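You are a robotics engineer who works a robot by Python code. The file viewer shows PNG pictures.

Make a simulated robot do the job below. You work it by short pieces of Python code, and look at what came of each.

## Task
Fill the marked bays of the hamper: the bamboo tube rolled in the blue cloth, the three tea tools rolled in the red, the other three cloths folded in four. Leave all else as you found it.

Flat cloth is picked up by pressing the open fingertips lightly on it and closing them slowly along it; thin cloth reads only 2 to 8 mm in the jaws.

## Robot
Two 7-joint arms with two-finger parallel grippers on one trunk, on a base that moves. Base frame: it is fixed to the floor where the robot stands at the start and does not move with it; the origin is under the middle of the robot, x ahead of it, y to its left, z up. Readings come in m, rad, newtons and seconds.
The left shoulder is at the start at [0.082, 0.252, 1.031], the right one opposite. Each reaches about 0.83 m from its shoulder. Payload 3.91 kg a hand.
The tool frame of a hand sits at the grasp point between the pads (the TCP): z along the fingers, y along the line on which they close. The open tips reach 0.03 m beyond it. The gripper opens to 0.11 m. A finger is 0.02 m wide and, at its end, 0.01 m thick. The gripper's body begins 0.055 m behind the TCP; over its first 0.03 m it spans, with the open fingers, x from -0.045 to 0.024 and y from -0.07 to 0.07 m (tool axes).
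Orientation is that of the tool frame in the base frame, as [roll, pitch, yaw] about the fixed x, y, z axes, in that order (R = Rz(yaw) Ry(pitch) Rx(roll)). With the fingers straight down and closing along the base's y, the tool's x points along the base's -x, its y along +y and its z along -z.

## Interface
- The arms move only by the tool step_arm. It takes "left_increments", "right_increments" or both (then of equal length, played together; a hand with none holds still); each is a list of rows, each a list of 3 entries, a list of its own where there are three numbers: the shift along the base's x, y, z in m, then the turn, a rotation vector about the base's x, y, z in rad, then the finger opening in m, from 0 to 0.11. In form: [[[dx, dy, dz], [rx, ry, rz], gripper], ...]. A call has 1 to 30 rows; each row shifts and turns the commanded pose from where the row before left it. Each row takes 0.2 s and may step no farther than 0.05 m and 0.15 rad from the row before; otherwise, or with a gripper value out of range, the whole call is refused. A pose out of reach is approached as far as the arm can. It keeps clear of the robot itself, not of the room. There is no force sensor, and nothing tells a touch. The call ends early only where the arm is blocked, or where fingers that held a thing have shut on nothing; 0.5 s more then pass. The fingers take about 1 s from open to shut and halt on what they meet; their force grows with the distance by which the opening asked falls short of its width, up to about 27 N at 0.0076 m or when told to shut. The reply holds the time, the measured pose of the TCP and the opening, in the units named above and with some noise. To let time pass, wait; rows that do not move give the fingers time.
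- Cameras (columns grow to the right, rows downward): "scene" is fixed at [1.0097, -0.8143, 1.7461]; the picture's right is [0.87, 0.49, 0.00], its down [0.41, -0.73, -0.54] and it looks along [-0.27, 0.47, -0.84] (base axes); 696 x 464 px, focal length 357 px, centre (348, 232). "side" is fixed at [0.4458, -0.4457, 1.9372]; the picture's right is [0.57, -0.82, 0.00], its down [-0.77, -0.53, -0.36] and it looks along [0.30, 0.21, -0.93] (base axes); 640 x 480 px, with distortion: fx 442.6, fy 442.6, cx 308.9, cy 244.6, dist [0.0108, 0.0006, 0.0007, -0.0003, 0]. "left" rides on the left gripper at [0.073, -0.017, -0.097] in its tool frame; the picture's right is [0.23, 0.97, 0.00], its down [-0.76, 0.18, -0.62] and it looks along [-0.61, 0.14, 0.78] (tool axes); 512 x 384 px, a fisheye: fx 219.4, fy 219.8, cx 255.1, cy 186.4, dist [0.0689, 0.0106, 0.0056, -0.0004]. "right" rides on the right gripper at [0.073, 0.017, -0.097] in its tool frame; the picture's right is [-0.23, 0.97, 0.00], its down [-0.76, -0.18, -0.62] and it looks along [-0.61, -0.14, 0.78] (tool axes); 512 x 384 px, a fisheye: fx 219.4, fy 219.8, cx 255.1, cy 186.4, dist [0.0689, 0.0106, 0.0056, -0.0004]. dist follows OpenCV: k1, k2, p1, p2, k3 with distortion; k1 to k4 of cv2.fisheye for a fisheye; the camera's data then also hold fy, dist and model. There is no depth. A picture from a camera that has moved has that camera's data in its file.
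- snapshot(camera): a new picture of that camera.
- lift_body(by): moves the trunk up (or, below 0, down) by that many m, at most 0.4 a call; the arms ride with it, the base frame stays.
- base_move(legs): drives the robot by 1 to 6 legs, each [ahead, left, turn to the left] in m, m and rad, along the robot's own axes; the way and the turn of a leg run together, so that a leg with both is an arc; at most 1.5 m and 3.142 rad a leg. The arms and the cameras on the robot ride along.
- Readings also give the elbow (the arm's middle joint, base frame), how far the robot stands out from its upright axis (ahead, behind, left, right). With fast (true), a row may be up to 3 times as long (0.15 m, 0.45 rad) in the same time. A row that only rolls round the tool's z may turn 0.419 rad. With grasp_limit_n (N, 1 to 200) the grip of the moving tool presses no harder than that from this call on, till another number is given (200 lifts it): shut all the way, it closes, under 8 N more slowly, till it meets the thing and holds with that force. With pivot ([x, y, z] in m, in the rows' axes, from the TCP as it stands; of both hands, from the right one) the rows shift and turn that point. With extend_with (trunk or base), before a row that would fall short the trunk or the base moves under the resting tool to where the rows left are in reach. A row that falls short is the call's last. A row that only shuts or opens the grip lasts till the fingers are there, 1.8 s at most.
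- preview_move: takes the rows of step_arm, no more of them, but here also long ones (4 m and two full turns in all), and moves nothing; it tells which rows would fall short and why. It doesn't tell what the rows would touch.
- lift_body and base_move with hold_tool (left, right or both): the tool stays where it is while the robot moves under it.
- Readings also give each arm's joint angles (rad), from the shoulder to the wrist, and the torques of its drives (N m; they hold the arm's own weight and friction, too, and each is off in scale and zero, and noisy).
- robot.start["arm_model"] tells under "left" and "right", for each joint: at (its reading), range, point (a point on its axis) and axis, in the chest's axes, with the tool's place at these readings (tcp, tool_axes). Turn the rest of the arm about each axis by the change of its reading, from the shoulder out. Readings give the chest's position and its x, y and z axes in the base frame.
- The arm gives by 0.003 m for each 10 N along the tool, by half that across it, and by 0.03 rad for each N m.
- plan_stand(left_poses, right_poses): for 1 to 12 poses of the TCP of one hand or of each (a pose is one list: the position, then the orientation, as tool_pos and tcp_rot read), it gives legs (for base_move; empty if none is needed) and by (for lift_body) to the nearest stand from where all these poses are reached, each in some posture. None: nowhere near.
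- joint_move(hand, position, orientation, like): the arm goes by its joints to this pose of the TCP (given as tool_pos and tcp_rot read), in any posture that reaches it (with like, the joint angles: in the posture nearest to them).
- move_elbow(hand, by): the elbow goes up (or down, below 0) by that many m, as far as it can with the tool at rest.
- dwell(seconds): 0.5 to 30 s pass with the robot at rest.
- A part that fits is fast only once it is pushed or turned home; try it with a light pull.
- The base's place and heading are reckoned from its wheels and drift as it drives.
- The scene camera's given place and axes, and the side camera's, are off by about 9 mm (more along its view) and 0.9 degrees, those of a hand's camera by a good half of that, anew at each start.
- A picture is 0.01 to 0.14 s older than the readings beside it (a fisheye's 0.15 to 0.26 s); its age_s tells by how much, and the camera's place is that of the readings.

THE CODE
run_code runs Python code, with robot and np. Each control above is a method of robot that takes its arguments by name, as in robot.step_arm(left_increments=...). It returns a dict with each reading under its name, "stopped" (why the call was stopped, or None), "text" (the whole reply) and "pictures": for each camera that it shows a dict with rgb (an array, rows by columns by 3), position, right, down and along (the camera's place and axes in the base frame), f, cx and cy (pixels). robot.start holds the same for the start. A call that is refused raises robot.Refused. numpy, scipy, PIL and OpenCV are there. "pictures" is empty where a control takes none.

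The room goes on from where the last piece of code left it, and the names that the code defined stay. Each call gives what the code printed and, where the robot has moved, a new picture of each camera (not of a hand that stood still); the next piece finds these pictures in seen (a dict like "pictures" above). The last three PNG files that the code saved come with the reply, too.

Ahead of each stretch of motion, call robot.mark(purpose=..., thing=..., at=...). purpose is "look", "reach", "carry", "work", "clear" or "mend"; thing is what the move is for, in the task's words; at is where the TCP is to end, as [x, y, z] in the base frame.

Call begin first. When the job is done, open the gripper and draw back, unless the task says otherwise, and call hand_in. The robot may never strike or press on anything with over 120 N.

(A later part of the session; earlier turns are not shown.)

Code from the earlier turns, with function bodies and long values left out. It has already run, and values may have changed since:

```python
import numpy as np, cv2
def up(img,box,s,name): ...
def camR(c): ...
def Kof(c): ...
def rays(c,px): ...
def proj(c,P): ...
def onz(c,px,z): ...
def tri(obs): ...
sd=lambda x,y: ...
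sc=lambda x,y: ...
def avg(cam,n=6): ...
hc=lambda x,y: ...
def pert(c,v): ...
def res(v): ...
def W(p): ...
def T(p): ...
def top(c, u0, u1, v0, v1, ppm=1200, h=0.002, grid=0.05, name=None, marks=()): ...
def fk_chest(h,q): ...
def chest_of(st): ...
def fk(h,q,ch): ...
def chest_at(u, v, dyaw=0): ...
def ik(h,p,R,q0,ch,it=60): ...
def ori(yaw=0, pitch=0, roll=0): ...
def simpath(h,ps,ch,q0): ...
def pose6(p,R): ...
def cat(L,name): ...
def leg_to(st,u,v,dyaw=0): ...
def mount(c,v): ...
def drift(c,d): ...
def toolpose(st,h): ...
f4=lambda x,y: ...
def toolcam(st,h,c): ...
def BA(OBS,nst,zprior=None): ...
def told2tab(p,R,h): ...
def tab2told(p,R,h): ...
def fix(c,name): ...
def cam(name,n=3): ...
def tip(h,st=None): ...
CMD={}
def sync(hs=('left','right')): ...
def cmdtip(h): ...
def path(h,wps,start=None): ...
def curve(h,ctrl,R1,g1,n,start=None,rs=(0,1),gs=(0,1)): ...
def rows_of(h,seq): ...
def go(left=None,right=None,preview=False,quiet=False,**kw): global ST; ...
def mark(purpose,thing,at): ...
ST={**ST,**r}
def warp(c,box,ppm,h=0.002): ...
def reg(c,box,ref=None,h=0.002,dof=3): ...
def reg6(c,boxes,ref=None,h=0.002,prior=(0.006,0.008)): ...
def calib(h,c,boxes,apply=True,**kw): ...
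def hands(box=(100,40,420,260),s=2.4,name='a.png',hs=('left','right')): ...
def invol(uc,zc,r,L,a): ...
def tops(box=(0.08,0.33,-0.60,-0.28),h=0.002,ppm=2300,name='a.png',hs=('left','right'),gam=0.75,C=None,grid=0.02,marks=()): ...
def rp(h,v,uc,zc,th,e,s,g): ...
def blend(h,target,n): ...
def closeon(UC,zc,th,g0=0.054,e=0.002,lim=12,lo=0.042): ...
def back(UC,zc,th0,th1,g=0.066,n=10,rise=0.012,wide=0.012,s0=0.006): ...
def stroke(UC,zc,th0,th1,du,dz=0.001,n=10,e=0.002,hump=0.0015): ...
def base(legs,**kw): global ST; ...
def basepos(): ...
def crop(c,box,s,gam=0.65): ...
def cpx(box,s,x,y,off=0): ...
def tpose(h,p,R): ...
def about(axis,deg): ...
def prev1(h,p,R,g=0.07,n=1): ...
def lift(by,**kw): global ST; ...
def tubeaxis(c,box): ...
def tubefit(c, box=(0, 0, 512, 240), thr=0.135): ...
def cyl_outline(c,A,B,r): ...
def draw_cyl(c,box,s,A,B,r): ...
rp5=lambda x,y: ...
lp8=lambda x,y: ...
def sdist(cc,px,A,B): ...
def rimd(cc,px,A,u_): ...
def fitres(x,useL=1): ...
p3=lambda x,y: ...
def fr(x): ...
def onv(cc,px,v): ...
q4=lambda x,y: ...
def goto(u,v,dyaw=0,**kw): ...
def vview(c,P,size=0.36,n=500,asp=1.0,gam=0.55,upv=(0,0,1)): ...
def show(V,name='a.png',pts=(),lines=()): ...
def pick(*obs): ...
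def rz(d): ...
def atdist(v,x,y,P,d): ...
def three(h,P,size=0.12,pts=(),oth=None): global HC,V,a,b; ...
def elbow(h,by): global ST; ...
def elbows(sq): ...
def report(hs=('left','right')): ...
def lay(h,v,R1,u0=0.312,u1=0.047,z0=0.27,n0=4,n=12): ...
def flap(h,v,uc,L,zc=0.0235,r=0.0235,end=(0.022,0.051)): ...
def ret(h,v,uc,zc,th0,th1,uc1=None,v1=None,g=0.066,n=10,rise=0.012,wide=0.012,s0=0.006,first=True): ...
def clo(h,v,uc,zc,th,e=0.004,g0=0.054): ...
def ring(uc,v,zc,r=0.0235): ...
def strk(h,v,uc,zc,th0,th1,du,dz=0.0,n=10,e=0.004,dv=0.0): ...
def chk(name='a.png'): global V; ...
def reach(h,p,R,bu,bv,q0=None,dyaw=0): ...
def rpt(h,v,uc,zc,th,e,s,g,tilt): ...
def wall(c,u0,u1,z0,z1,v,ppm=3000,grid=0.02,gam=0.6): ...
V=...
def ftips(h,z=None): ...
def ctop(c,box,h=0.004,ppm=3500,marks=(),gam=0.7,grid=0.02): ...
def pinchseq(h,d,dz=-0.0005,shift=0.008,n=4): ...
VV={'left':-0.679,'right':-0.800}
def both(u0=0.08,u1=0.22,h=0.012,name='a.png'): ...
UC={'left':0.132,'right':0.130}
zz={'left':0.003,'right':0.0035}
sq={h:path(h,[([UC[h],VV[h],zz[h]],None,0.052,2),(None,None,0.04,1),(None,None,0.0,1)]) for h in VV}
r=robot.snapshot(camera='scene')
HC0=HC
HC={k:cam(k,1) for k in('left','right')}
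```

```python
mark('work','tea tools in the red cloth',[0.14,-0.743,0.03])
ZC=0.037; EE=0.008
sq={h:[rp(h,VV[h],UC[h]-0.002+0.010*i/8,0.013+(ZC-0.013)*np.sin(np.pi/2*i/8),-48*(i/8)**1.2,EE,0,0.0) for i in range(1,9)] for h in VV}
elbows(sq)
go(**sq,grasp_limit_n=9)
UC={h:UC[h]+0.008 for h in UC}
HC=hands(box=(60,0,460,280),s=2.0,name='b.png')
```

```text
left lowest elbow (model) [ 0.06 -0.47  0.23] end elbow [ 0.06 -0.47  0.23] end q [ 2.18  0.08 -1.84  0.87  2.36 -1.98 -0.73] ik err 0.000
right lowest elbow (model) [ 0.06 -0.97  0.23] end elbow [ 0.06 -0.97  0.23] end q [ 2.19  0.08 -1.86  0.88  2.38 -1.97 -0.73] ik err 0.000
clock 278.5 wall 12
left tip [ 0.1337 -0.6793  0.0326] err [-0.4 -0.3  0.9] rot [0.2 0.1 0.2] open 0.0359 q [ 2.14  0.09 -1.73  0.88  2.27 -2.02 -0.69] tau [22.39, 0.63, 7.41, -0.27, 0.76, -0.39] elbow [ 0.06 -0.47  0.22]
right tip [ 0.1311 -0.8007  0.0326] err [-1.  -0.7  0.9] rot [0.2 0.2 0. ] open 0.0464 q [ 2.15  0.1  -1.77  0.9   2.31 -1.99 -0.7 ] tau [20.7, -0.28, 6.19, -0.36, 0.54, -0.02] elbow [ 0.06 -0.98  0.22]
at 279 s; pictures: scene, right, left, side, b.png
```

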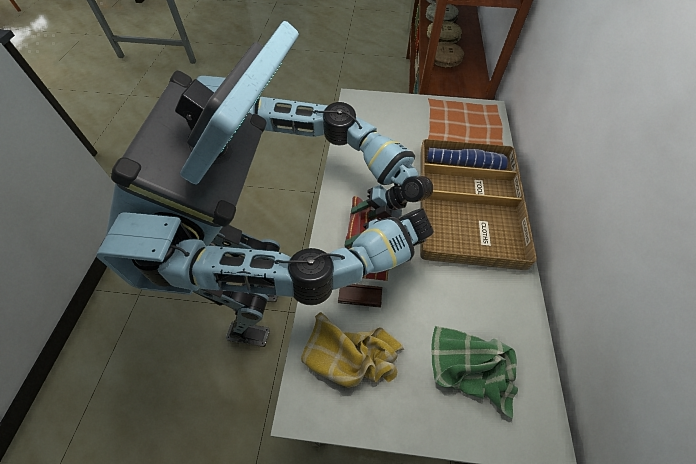

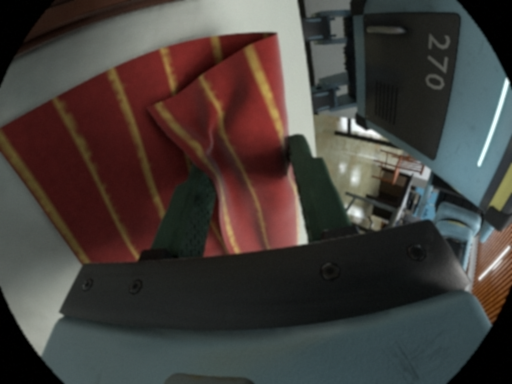

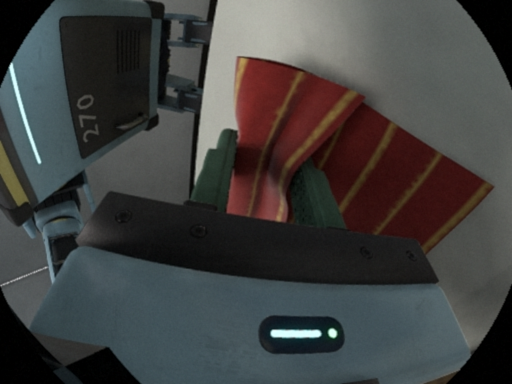

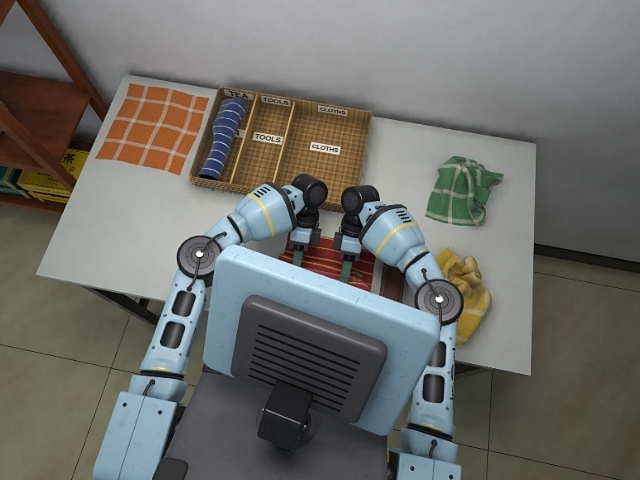

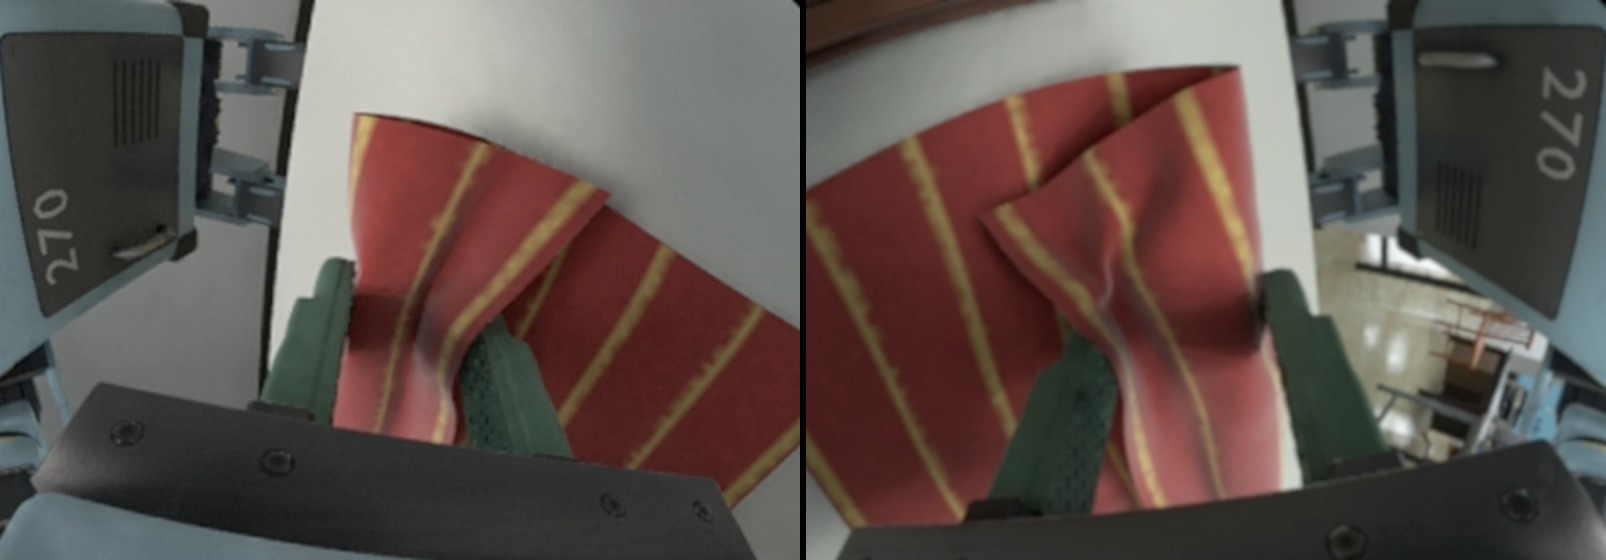

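```python
def ret2(h,v,uc,zc,th0,th1,e0,e1,g0,g1,uc1=None,zc1=None,v1=None,out=0.036,gm=0.066,n=13,s0=-0.004,s1=0.004):
    uc1=uc if uc1 is None else uc1; zc1=zc if zc1 is None else zc1; v1=v if v1 is None else v1
    s=[rp(h,v,uc,zc,th0,e0-0.002,s0,g0)]
    for i in range(1,n+1):
        a=i/n; k=np.interp(a,[0,1/n,2/n,1-2/n,1-1/n,1],[0,0.045,0.125,0.875,0.955,1]); b=np.sin(np.pi*a)**0.75 if i<n else 0.0
        e=(e0+(e1-e0)*a)*(1-b)-out*b
        s.append(rp(h,v+(v1-v)*a,uc+(uc1-uc)*a,zc+(zc1-zc)*a,th0+(th1-th0)*k,e,s0+(s1-s0)*a,(g0+(g1-g0)*a)*(1-b)+gm*b))
    return s
mark('work','tea tools in the red cloth',[UC['left'],VV['left'],0.03])
sl=ret2('left',VV['left'],UC['left'],ZC,-48,45,EE,0.014,0.054,0.05)
elbows({'left':sl})
go(left=sl,grasp_limit_n=9)
HC=hands(box=(60,0,460,280),s=2.0,name='b.png')
def chk2(name='a.png'):
    global V
    V=[vview(HC['left'],[UC['left'],VV['left'],ZC],0.17,700,1.0,upv=(0,1,0)),vview(HC['right'],[UC['right'],VV['right'],ZC],0.17,700,1.0,upv=(0,-1,0))]
    show(V,name,lines=[ring(UC[h],VV[h],ZC,r) for h in VV for r in(0.002,0.02)])
chk2()
```

```text
left lowest elbow (model) [ 0.06 -0.47  0.23] end elbow [ 0.04 -0.36  0.25] end q [ 2.23  0.42 -1.81  2.24  0.74 -1.6   0.31] ik err 0.000
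STOPPED stopped in row 14 (right hand): the held thing left the tool; the commanded pose is now the measured one
left tip [ 0.1519 -0.68    0.0299] err [-0.9 -1.  -0.1] rot [-0.1 -0.2 -0.2] open 0.0488 q [ 2.51  0.32 -2.06  2.24  0.84 -1.39  0.52] tau [15.38, 1.16, 7.51, -1.15, -0.53, -0.53] elbow [ 0.03 -0.39  0.33]
Traceback (most recent call last):
  File "code138", line 12, in <module>
    go(left=sl,grasp_limit_n=9)
    ~~^^^^^^^^^^^^^^^^^^^^^^^^^
  File "code14", line 83, in go
    print('STOPPED',r['stopped']); report(list(RW)); sync(list(RW)); raise RuntimeError('stopped')
                                                                     ^^^^^^^^^^^^^^^^^^^^^^^^^^^^^
RuntimeError: stopped
at 283 s; pictures: scene, right, left, side
```

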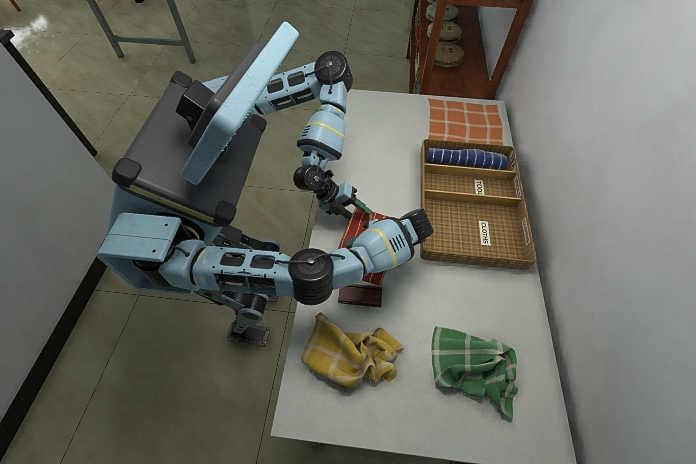

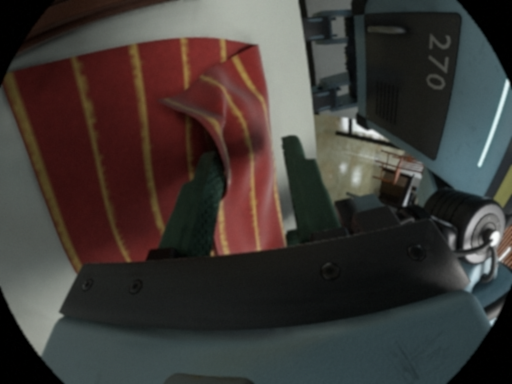

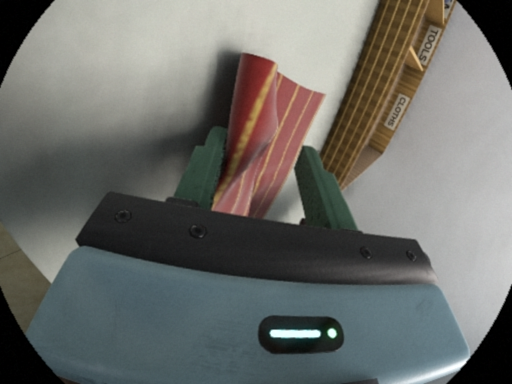

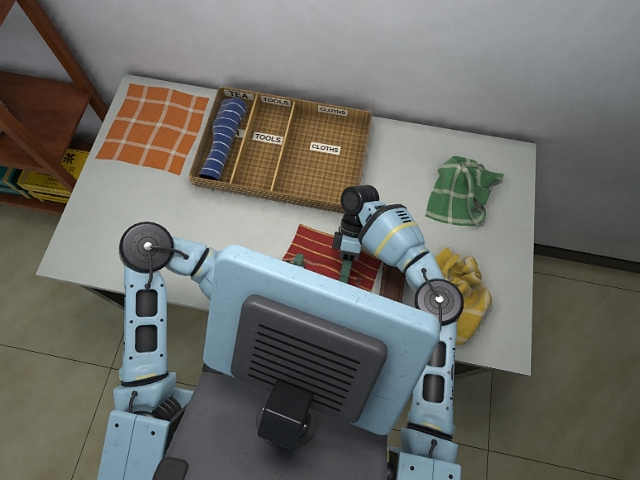

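```python
sync(); report()
print(CMD['left'][2],CMD['right'][2])
HC=hands(box=(60,0,460,280),s=2.0,name='b.png')
cs=cam('scene',3); cd=cam('side',3)
b=(0.04,0.30,-0.90,-0.58)
cat([ctop(HC['left'],b,0.008,2300,marks=ftips('left'),gam=0.55),ctop(HC['right'],b,0.008,2300,marks=ftips('right'),gam=0.55)],'a.png')
cat([ctop(cs,b,0.004,2300,gam=0.55),ctop(cd,b,0.004,2300,gam=0.55)],'c.png')
```

```text
left tip [ 0.1519 -0.68    0.0299] err [0. 0. 0.] rot [0. 0. 0.] open 0.0488 q [ 2.51  0.32 -2.06  2.24  0.84 -1.39  0.52] tau [15.38, 1.16, 7.51, -1.15, -0.53, -0.53] elbow [ 0.03 -0.39  0.33]
right tip [ 0.1312 -0.8004  0.0323] err [0. 0. 0.] rot [0. 0. 0.] open 0.04 q [ 2.15  0.1  -1.76  0.9   2.3  -1.99 -0.69] tau [20.77, -0.62, 6.34, -0.69, 0.44, -0.58] elbow [ 0.06 -0.98  0.22]
0.05 0.0
at 285 s; pictures: b.png, a.png, c.png
```

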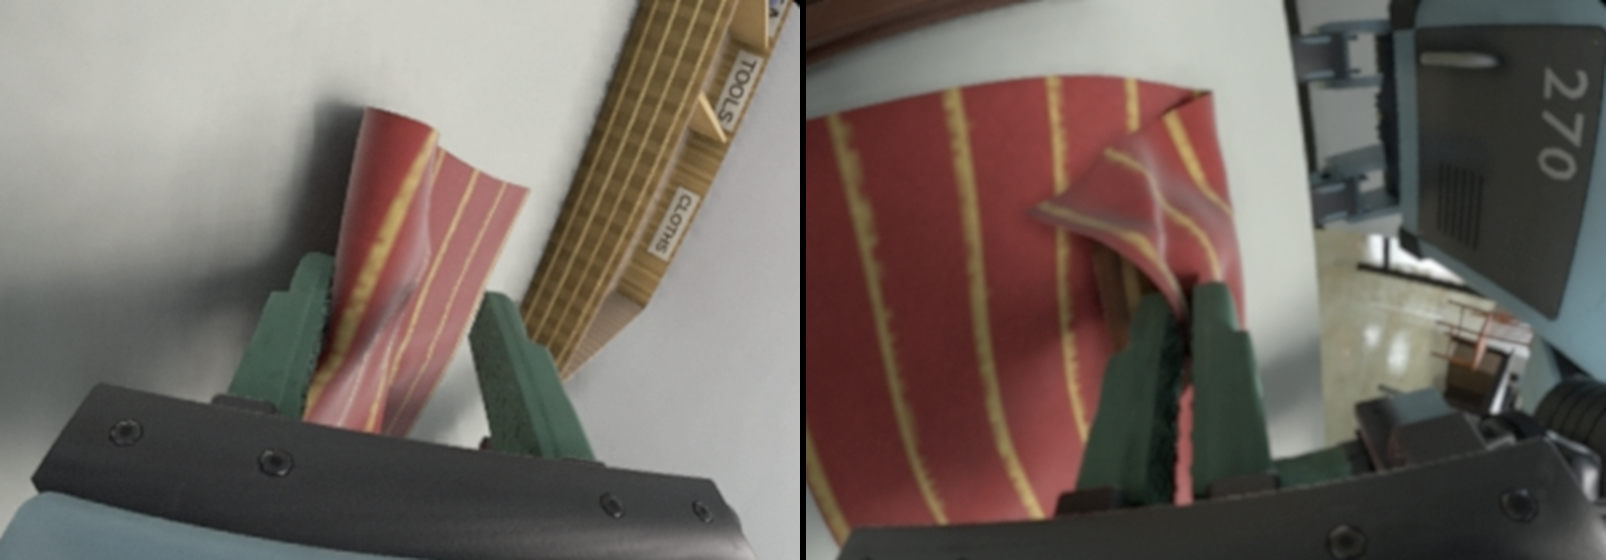

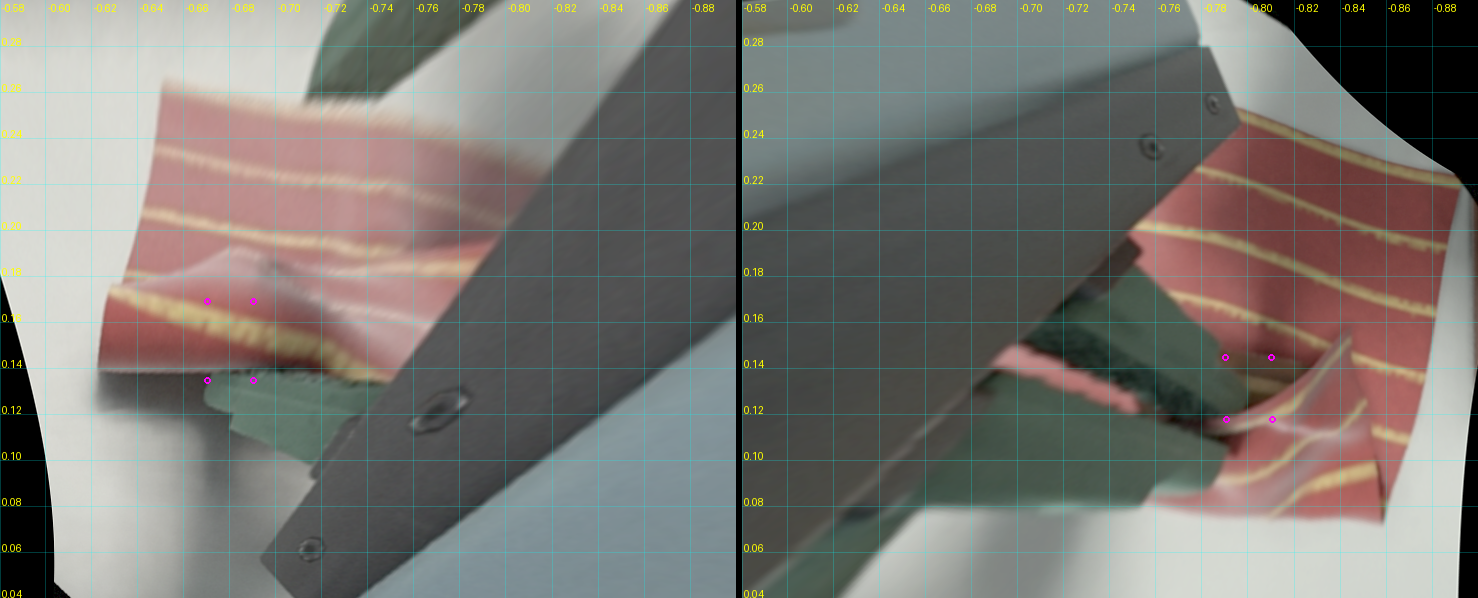

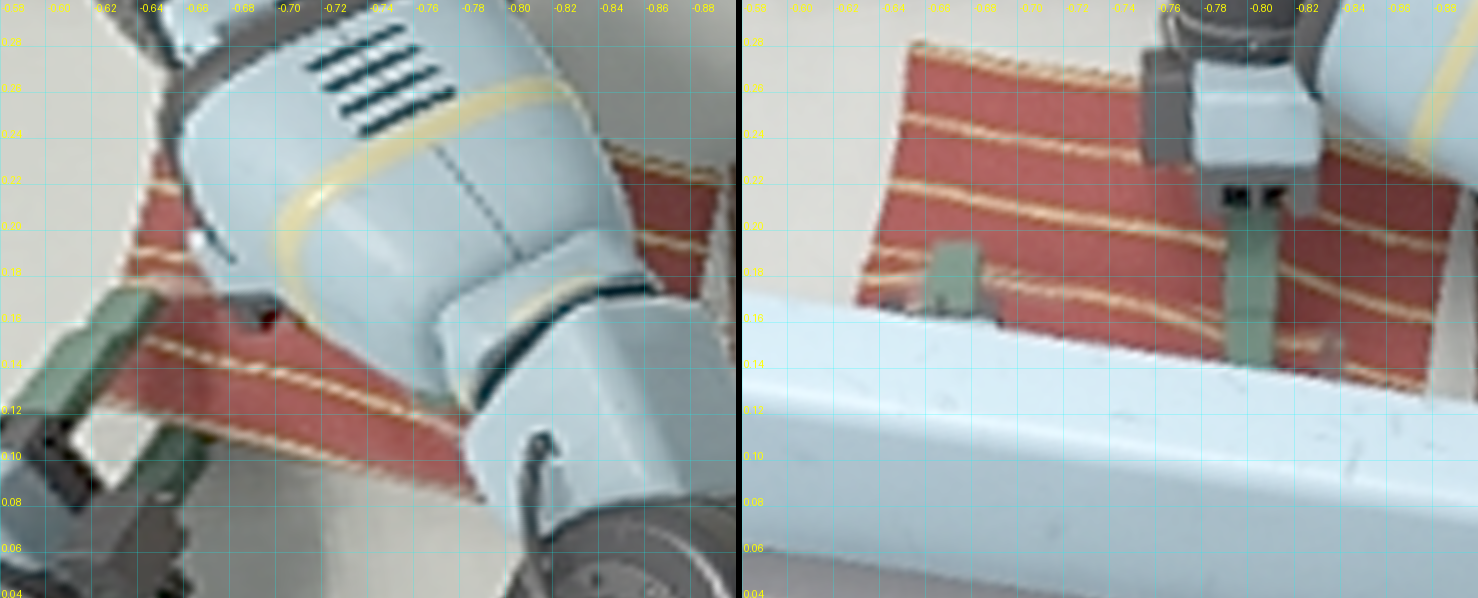

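```python
mark('mend','red cloth round the tea tools',[0.22,-0.68,0.08])
sl=curve('left',[[0.122,-0.68,0.055],[0.13,-0.675,0.10],[0.20,-0.67,0.085]],ori(-90,0),0.03,10,rs=(0.15,1),gs=(0.5,1))
go(left=sl,grasp_limit_n=200)
report()
HC=hands(box=(40,0,480,300),s=1.8,name='b.png')
b=(0.04,0.30,-0.90,-0.58)
cat([ctop(HC['left'],b,0.008,2300,marks=ftips('left'),gam=0.55),ctop(HC['right'],b,0.008,2300,marks=ftips('right'),gam=0.55)],'a.png')
```

```text
clock 287.6 wall 13
left tip [ 0.1992 -0.6699  0.0854] err [-0.8  0.1  0.4] rot [-0.2  0.2 -0.2] open 0.0297 q [ 2.48  0.33 -1.8   1.48  1.88 -1.48 -0.47] tau [19.19, 0.96, 8.56, -2.23, -0.14, 0.02] elbow [ 0.03 -0.39  0.33]
left tip [ 0.1992 -0.6699  0.0854] err [-0.8  0.1  0.4] rot [-0.2  0.2 -0.2] open 0.0297 q [ 2.48  0.33 -1.8   1.48  1.88 -1.48 -0.47] tau [19.19, 0.96, 8.56, -2.23, -0.14, 0.02] elbow [ 0.03 -0.39  0.33]
right tip [ 0.1313 -0.8002  0.0324] err [0.1 0.2 0.1] rot [0. 0. 0.] open 0.0018 q [ 2.15  0.1  -1.76  0.9   2.3  -1.99 -0.69] tau [20.06, -0.04, 6.16, -0.8, 0.55, -0.53] elbow [ 0.06 -0.98  0.22]
at 288 s; pictures: scene, right, left, side, b.png, a.png
```

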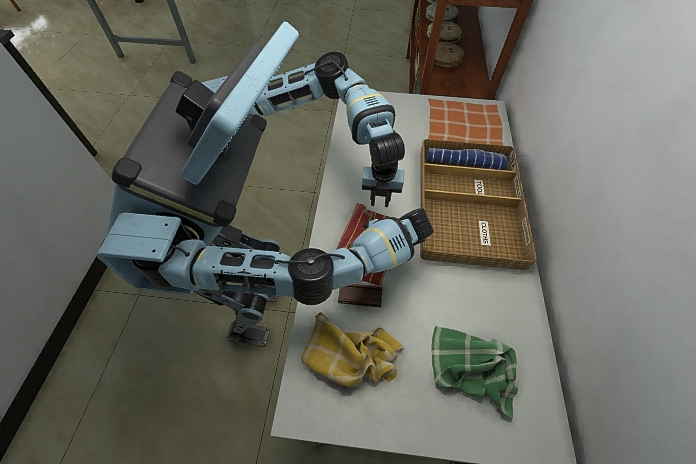

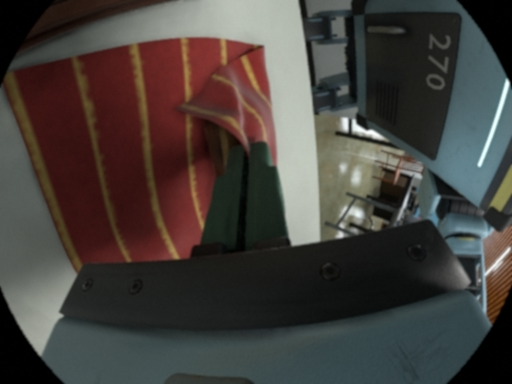

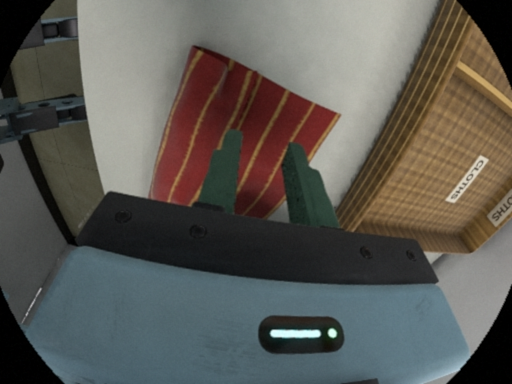

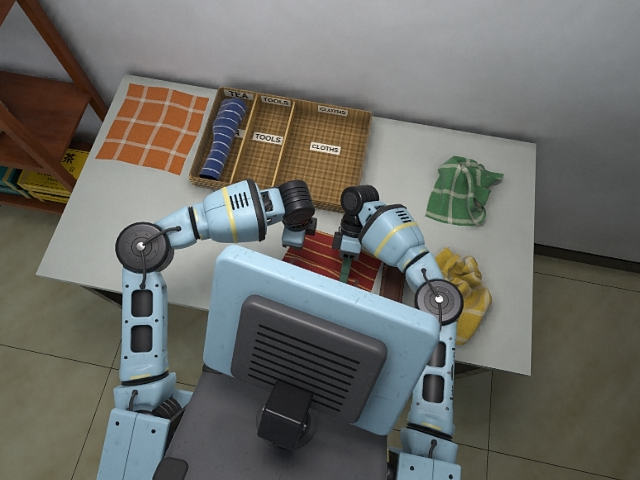

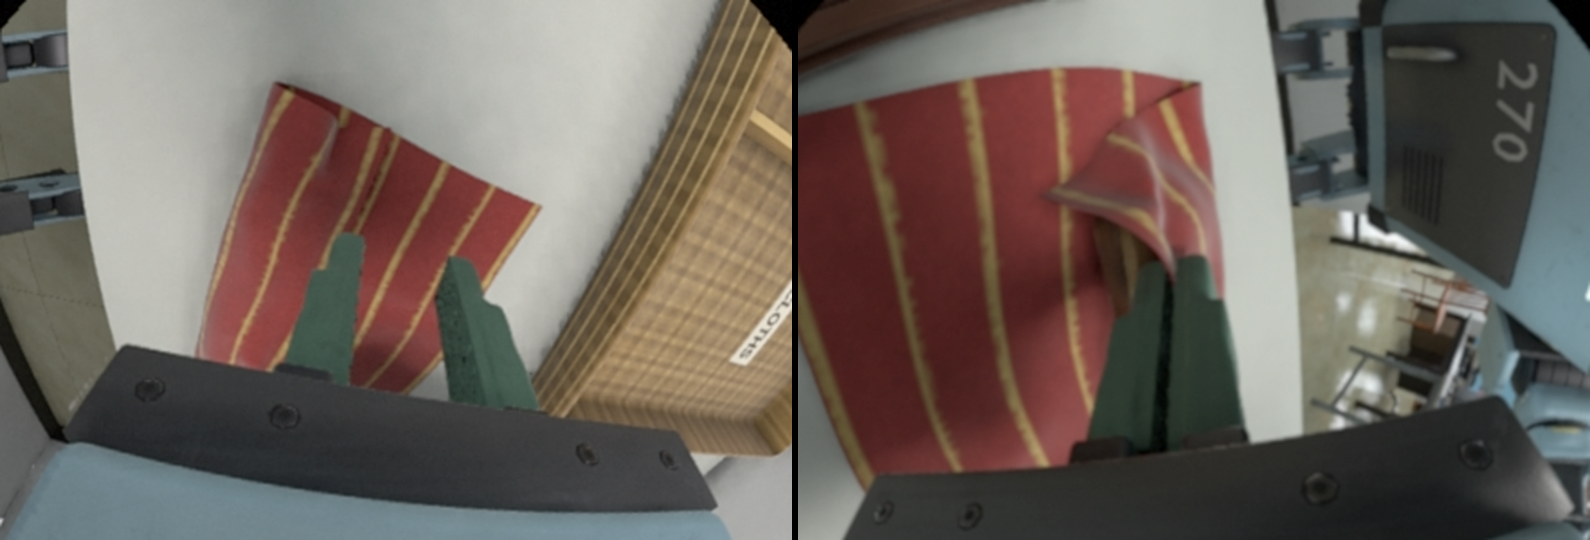

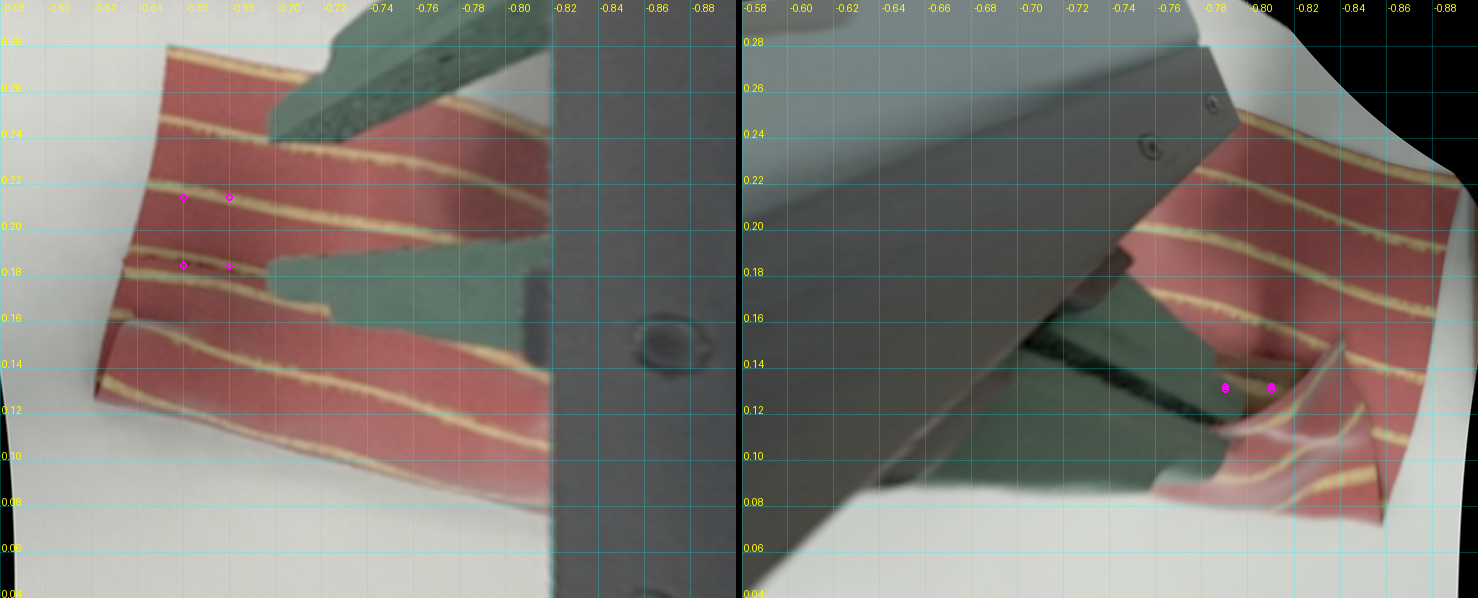

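```python
mark('mend','red cloth over the tea tools',[0.168,-0.805,0.012])
sr=path('right',[([0.150,-0.802,0.028],ori(90,-34),0.0,2),([0.163,-0.804,0.019],ori(86,-24),0.0,2),([0.169,-0.805,0.011],ori(84,-16),0.0,1)])
go(right=sr,grasp_limit_n=200)
HC=hands(box=(40,0,480,300),s=1.8,name='b.png')
cat([ctop(HC['left'],b,0.008,2300,marks=ftips('left'),gam=0.55),ctop(HC['right'],b,0.008,2300,marks=ftips('right'),gam=0.55)],'a.png')
```

```text
clock 289.2 wall 11
right tip [ 0.1691 -0.8045  0.011 ] err [ 0.1  0.5 -0. ] rot [0.1 0.3 0.2] open 0.0018 q [ 2.3   0.27 -1.82  1.35  1.99 -1.54 -0.45] tau [18.95, -0.23, 7.53, -1.38, 0.22, -0.26] elbow [ 0.05 -1.04  0.27]
at 289 s; pictures: scene, right, side, b.png, a.png
```

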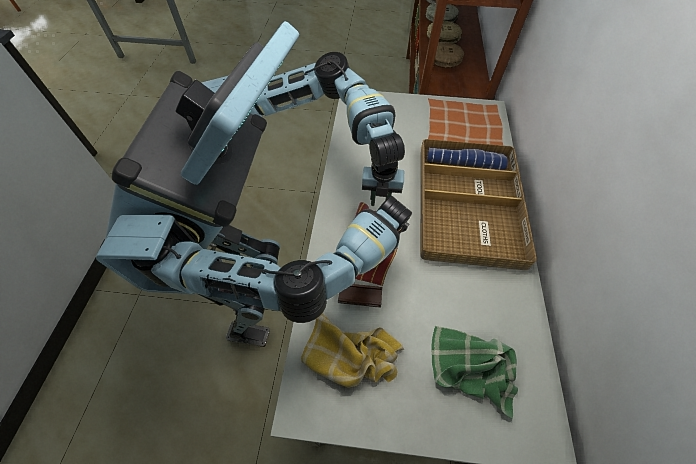

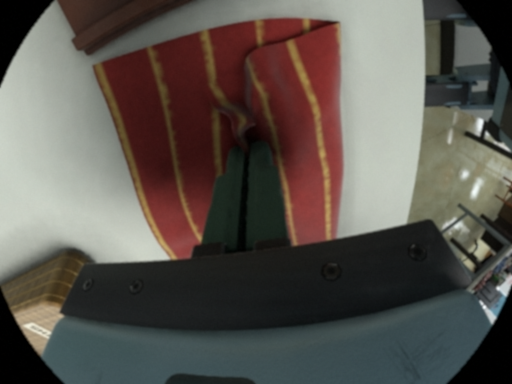

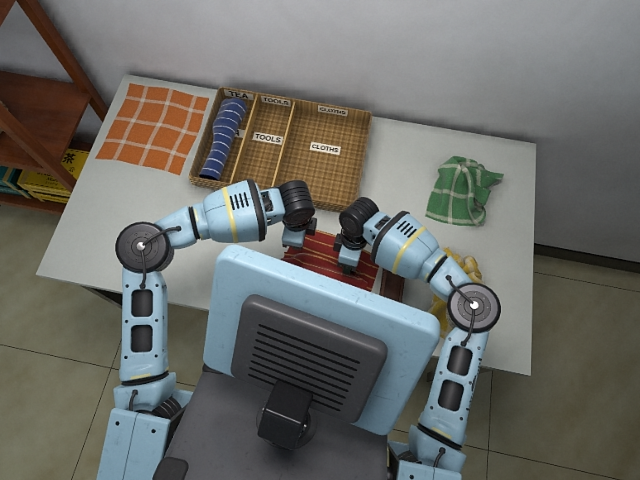

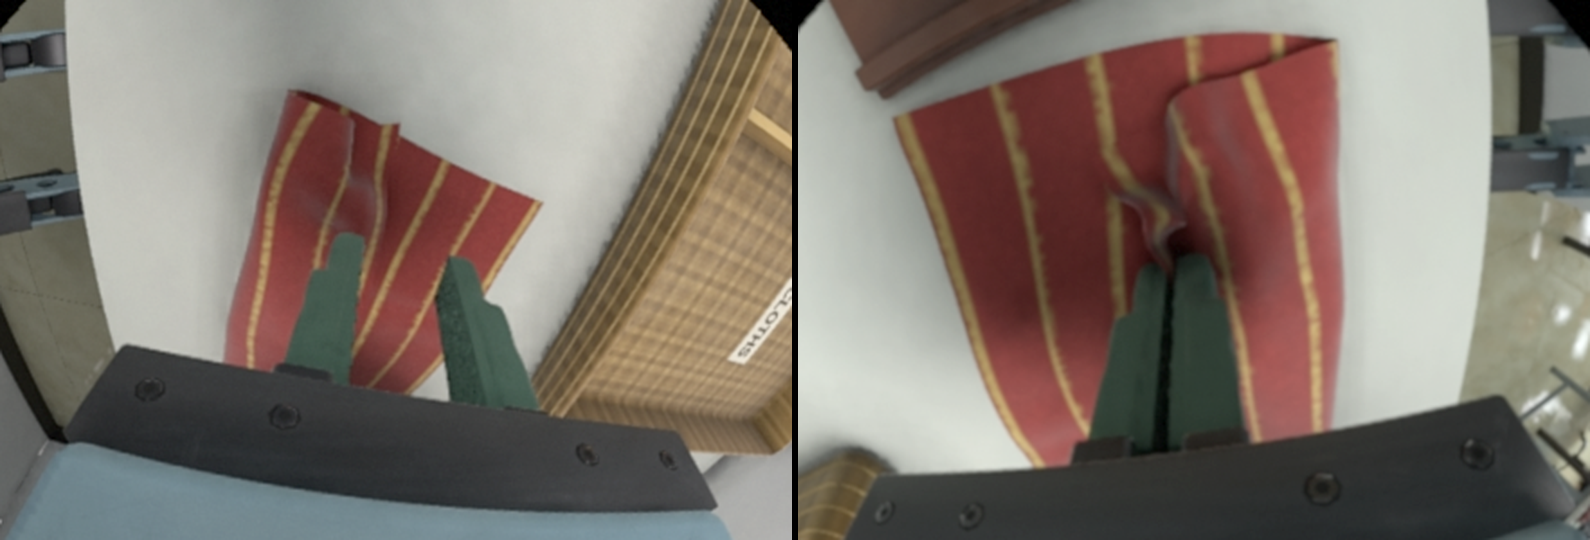

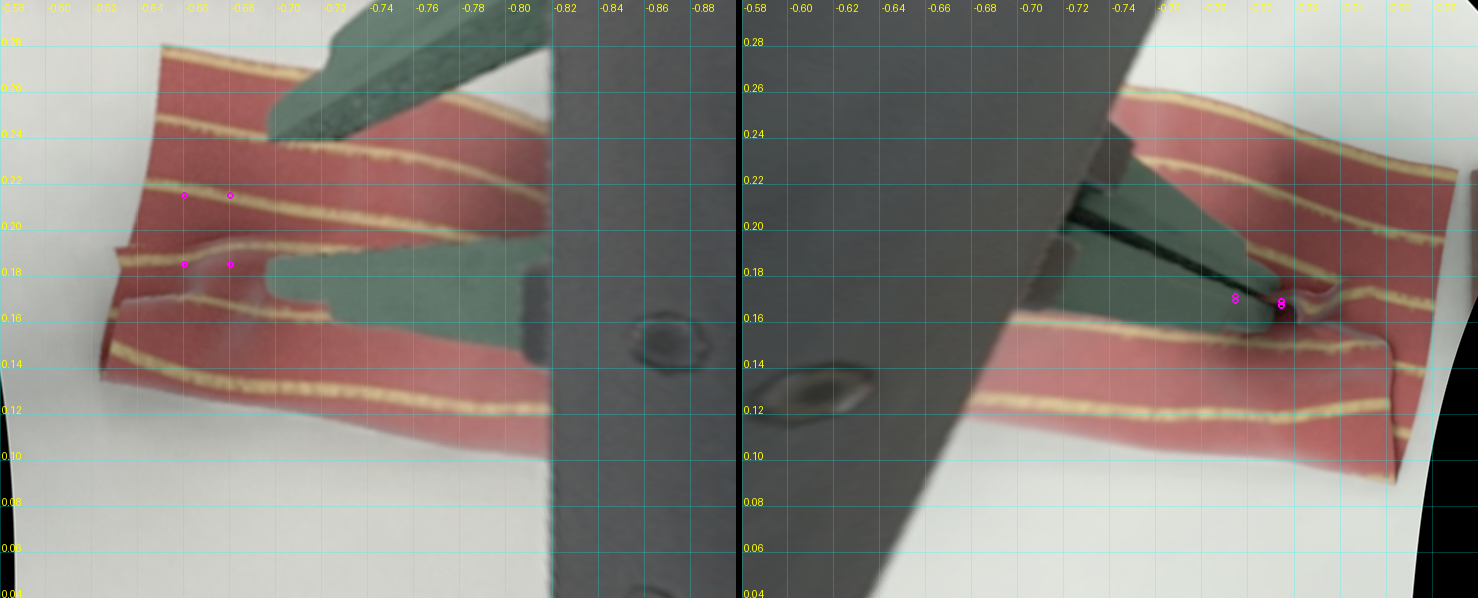

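```python
mark('reach','far edge of the red cloth',[0.243,-0.755,0.0])
sr=path('right',[([0.171,-0.805,0.012],None,0.014,1),([0.176,-0.806,0.02],None,0.024,1)])
sr+=curve('right',[[0.19,-0.81,0.04],[0.222,-0.82,0.035],[0.226,-0.821,0.012]],ori(74,0),0.024,6,start=sr[-1])
sl=curve('left',[[0.25,-0.683,0.06],[0.259,-0.687,0.012]],ori(-100,0),0.024,8)
go(left=sl,right=sr)
HC=hands(box=(40,0,480,300),s=1.8,name='b.png')
b=(0.08,0.30,-0.90,-0.60)
cat([ctop(HC['left'],b,0.002,2500,marks=ftips('left'),gam=0.55),ctop(HC['right'],b,0.002,2500,marks=ftips('right'),gam=0.55)],'a.png')
```

```text
clock 291.4 wall 5
left tip [ 0.2587 -0.6872  0.0125] err [-0.3 -0.2  0.5] rot [ 0.   0.2 -0.1] open 0.0238 q [ 2.31  0.18 -1.84  1.15  1.81 -1.42 -0.81] tau [21.79, 2.14, 7.62, -1.4, -0.17, 0.03] elbow [ 0.05 -0.44  0.27]
right tip [ 0.2251 -0.8201  0.0126] err [-0.9  0.9  0.6] rot [ 0.2 -0.2  0.2] open 0.0238 q [ 2.37  0.31 -1.88  1.41  1.8  -1.36 -0.25] tau [19.68, 0.86, 7.31, -1.67, -0.09, 0.04] elbow [ 0.05 -1.05  0.29]
at 291 s; pictures: scene, right, left, side, b.png, a.png
```

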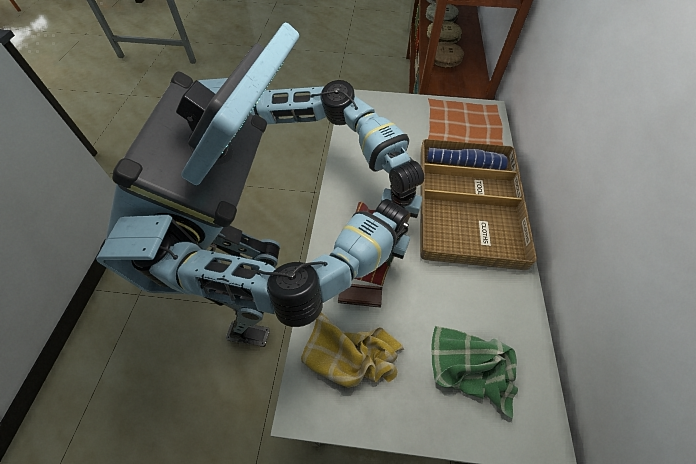

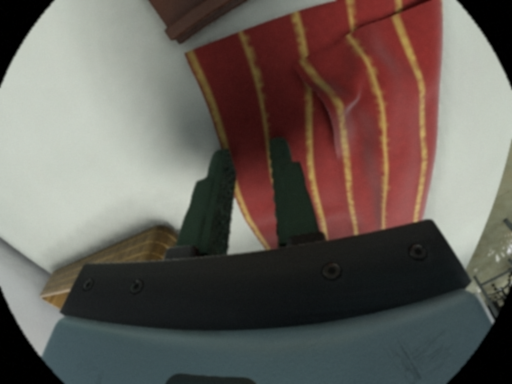

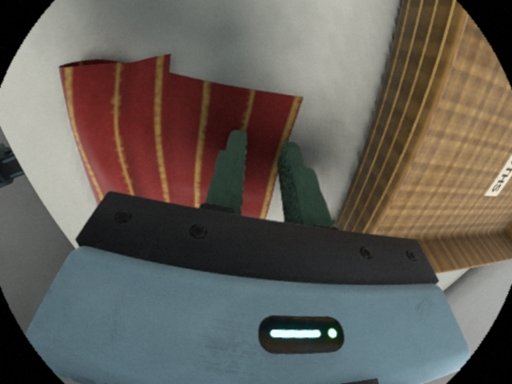

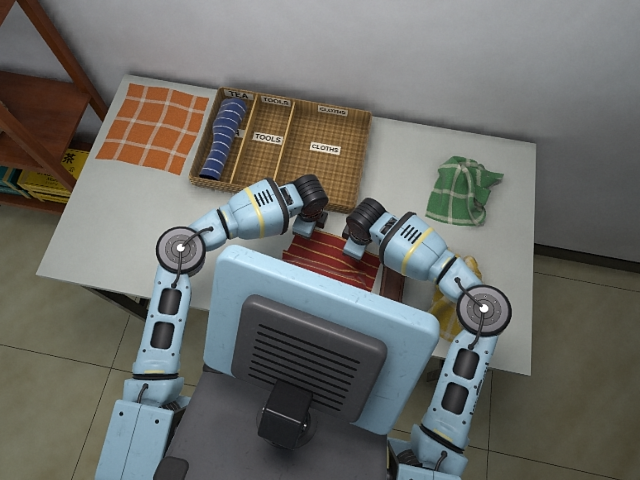

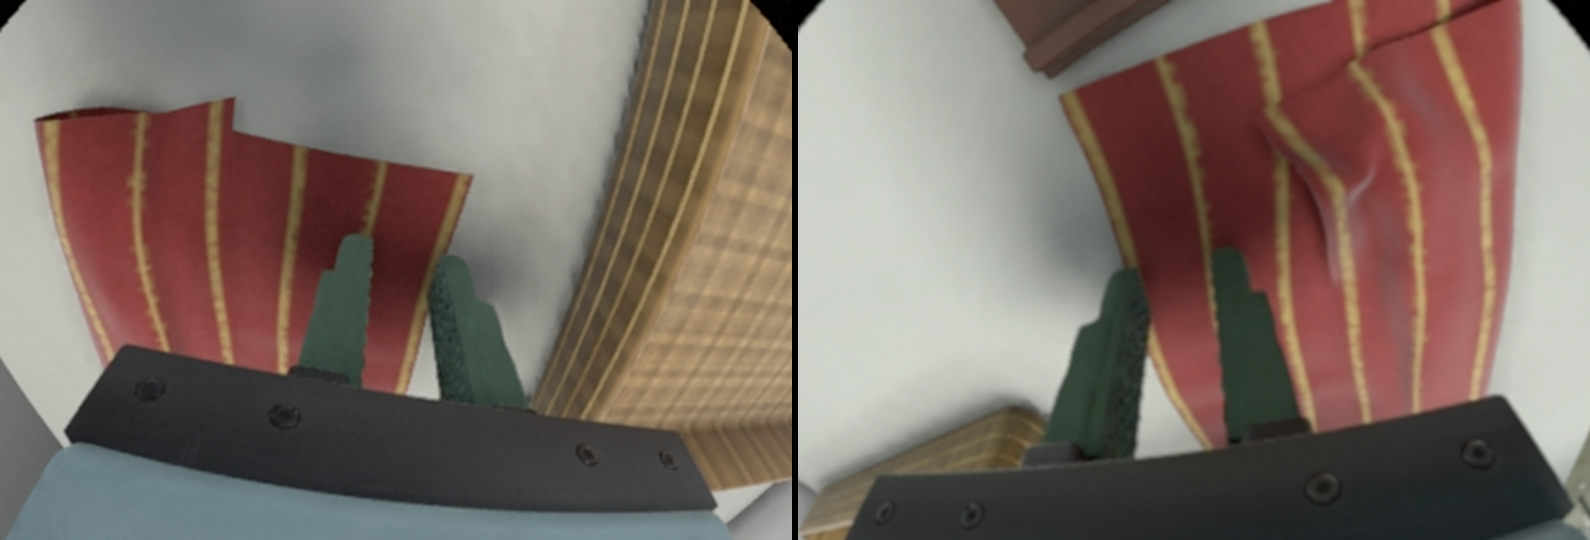

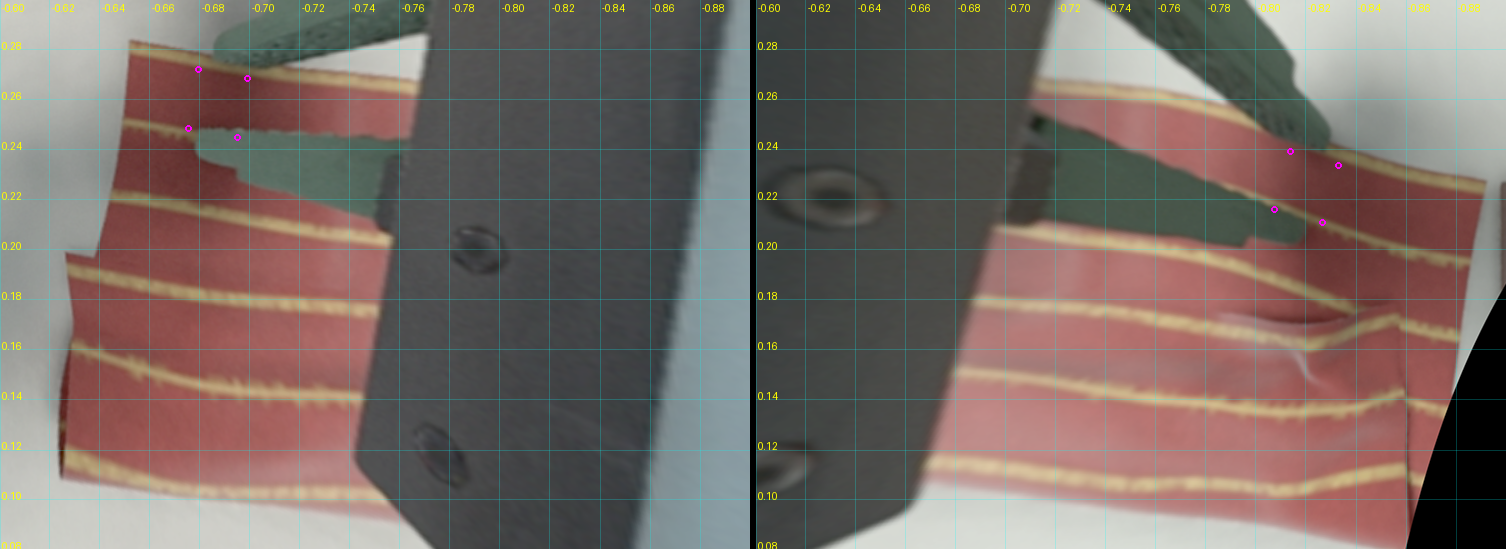

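```python
def press(hs,want=0.0022,z0={'left':-0.0016,'right':-0.001},pts=None):
    sq={}
    for h in hs:
        p,R=cmdtip(h); q=p if pts is None else np.array(pts[h],float)
        sq[h]=path(h,[([q[0],q[1],0.003],None,None,1),([q[0],q[1],z0[h]],None,None,1)])
    go(**sq)
    return {h:float(np.clip((tip(h)[0][2]-cmdtip(h)[0][2])-want,-0.003,0.001)) for h in hs}
dz=press(('left','right'),pts={'left':[0.259,-0.687],'right':[0.2272,-0.821]}); print(dz)
go(left=pinchseq('left',(-0.985,0.17),dz=dz['left'],shift=0.005,n=5),right=pinchseq('right',(-0.96,0.28),dz=dz['right'],shift=0.005,n=5),grasp_limit_n=200)
HC=hands(box=(120,20,420,260),s=2.6,name='b.png')
```

```text
clock 292.2 wall 2
left tip [ 0.2591 -0.6871 -0.    ] err [ 0.1 -0.1  1.6] rot [ 0.   0.1 -0. ] open 0.0238 q [ 2.29  0.18 -1.84  1.15  1.79 -1.4  -0.81] tau [19.89, 0.6, 7.6, -2.04, -0.08, -0.07] elbow [ 0.06 -0.44  0.27]
right tip [ 2.270e-01 -8.203e-01 -3.000e-04] err [-0.2  0.7  0.7] rot [0.2 0.  0.2] open 0.0238 q [ 2.34  0.3  -1.88  1.4   1.79 -1.35 -0.26] tau [18.76, 0.72, 7.57, -1.76, -0.06, -0.03] elbow [ 0.05 -1.05  0.28]
{'left': -0.0006025001540960573, 'right': -0.0015022601547204461}
clock 294.7 wall 15
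left tip [ 0.2543 -0.6864 -0.    ] err [ 0.3 -0.3  2.2] rot [-0.1 -0.2  0.1] open 0.0018 q [ 2.31  0.19 -1.86  1.19  1.8  -1.38 -0.78] tau [19.46, 1.76, 6.78, -1.21, -0.04, -0.2] elbow [ 0.05 -0.44  0.27]
right tip [ 0.2226 -0.8197 -0.0018] err [ 0.2 -0.1  0.7] rot [ 0.2 -0.   0. ] open 0.0 q [ 2.34  0.31 -1.88  1.42  1.78 -1.34 -0.24] tau [17.95, 0.63, 6.86, -0.97, 0.14, -0.22] elbow [ 0.05 -1.05  0.28]
at 295 s; pictures: scene, right, left, side, b.png
```

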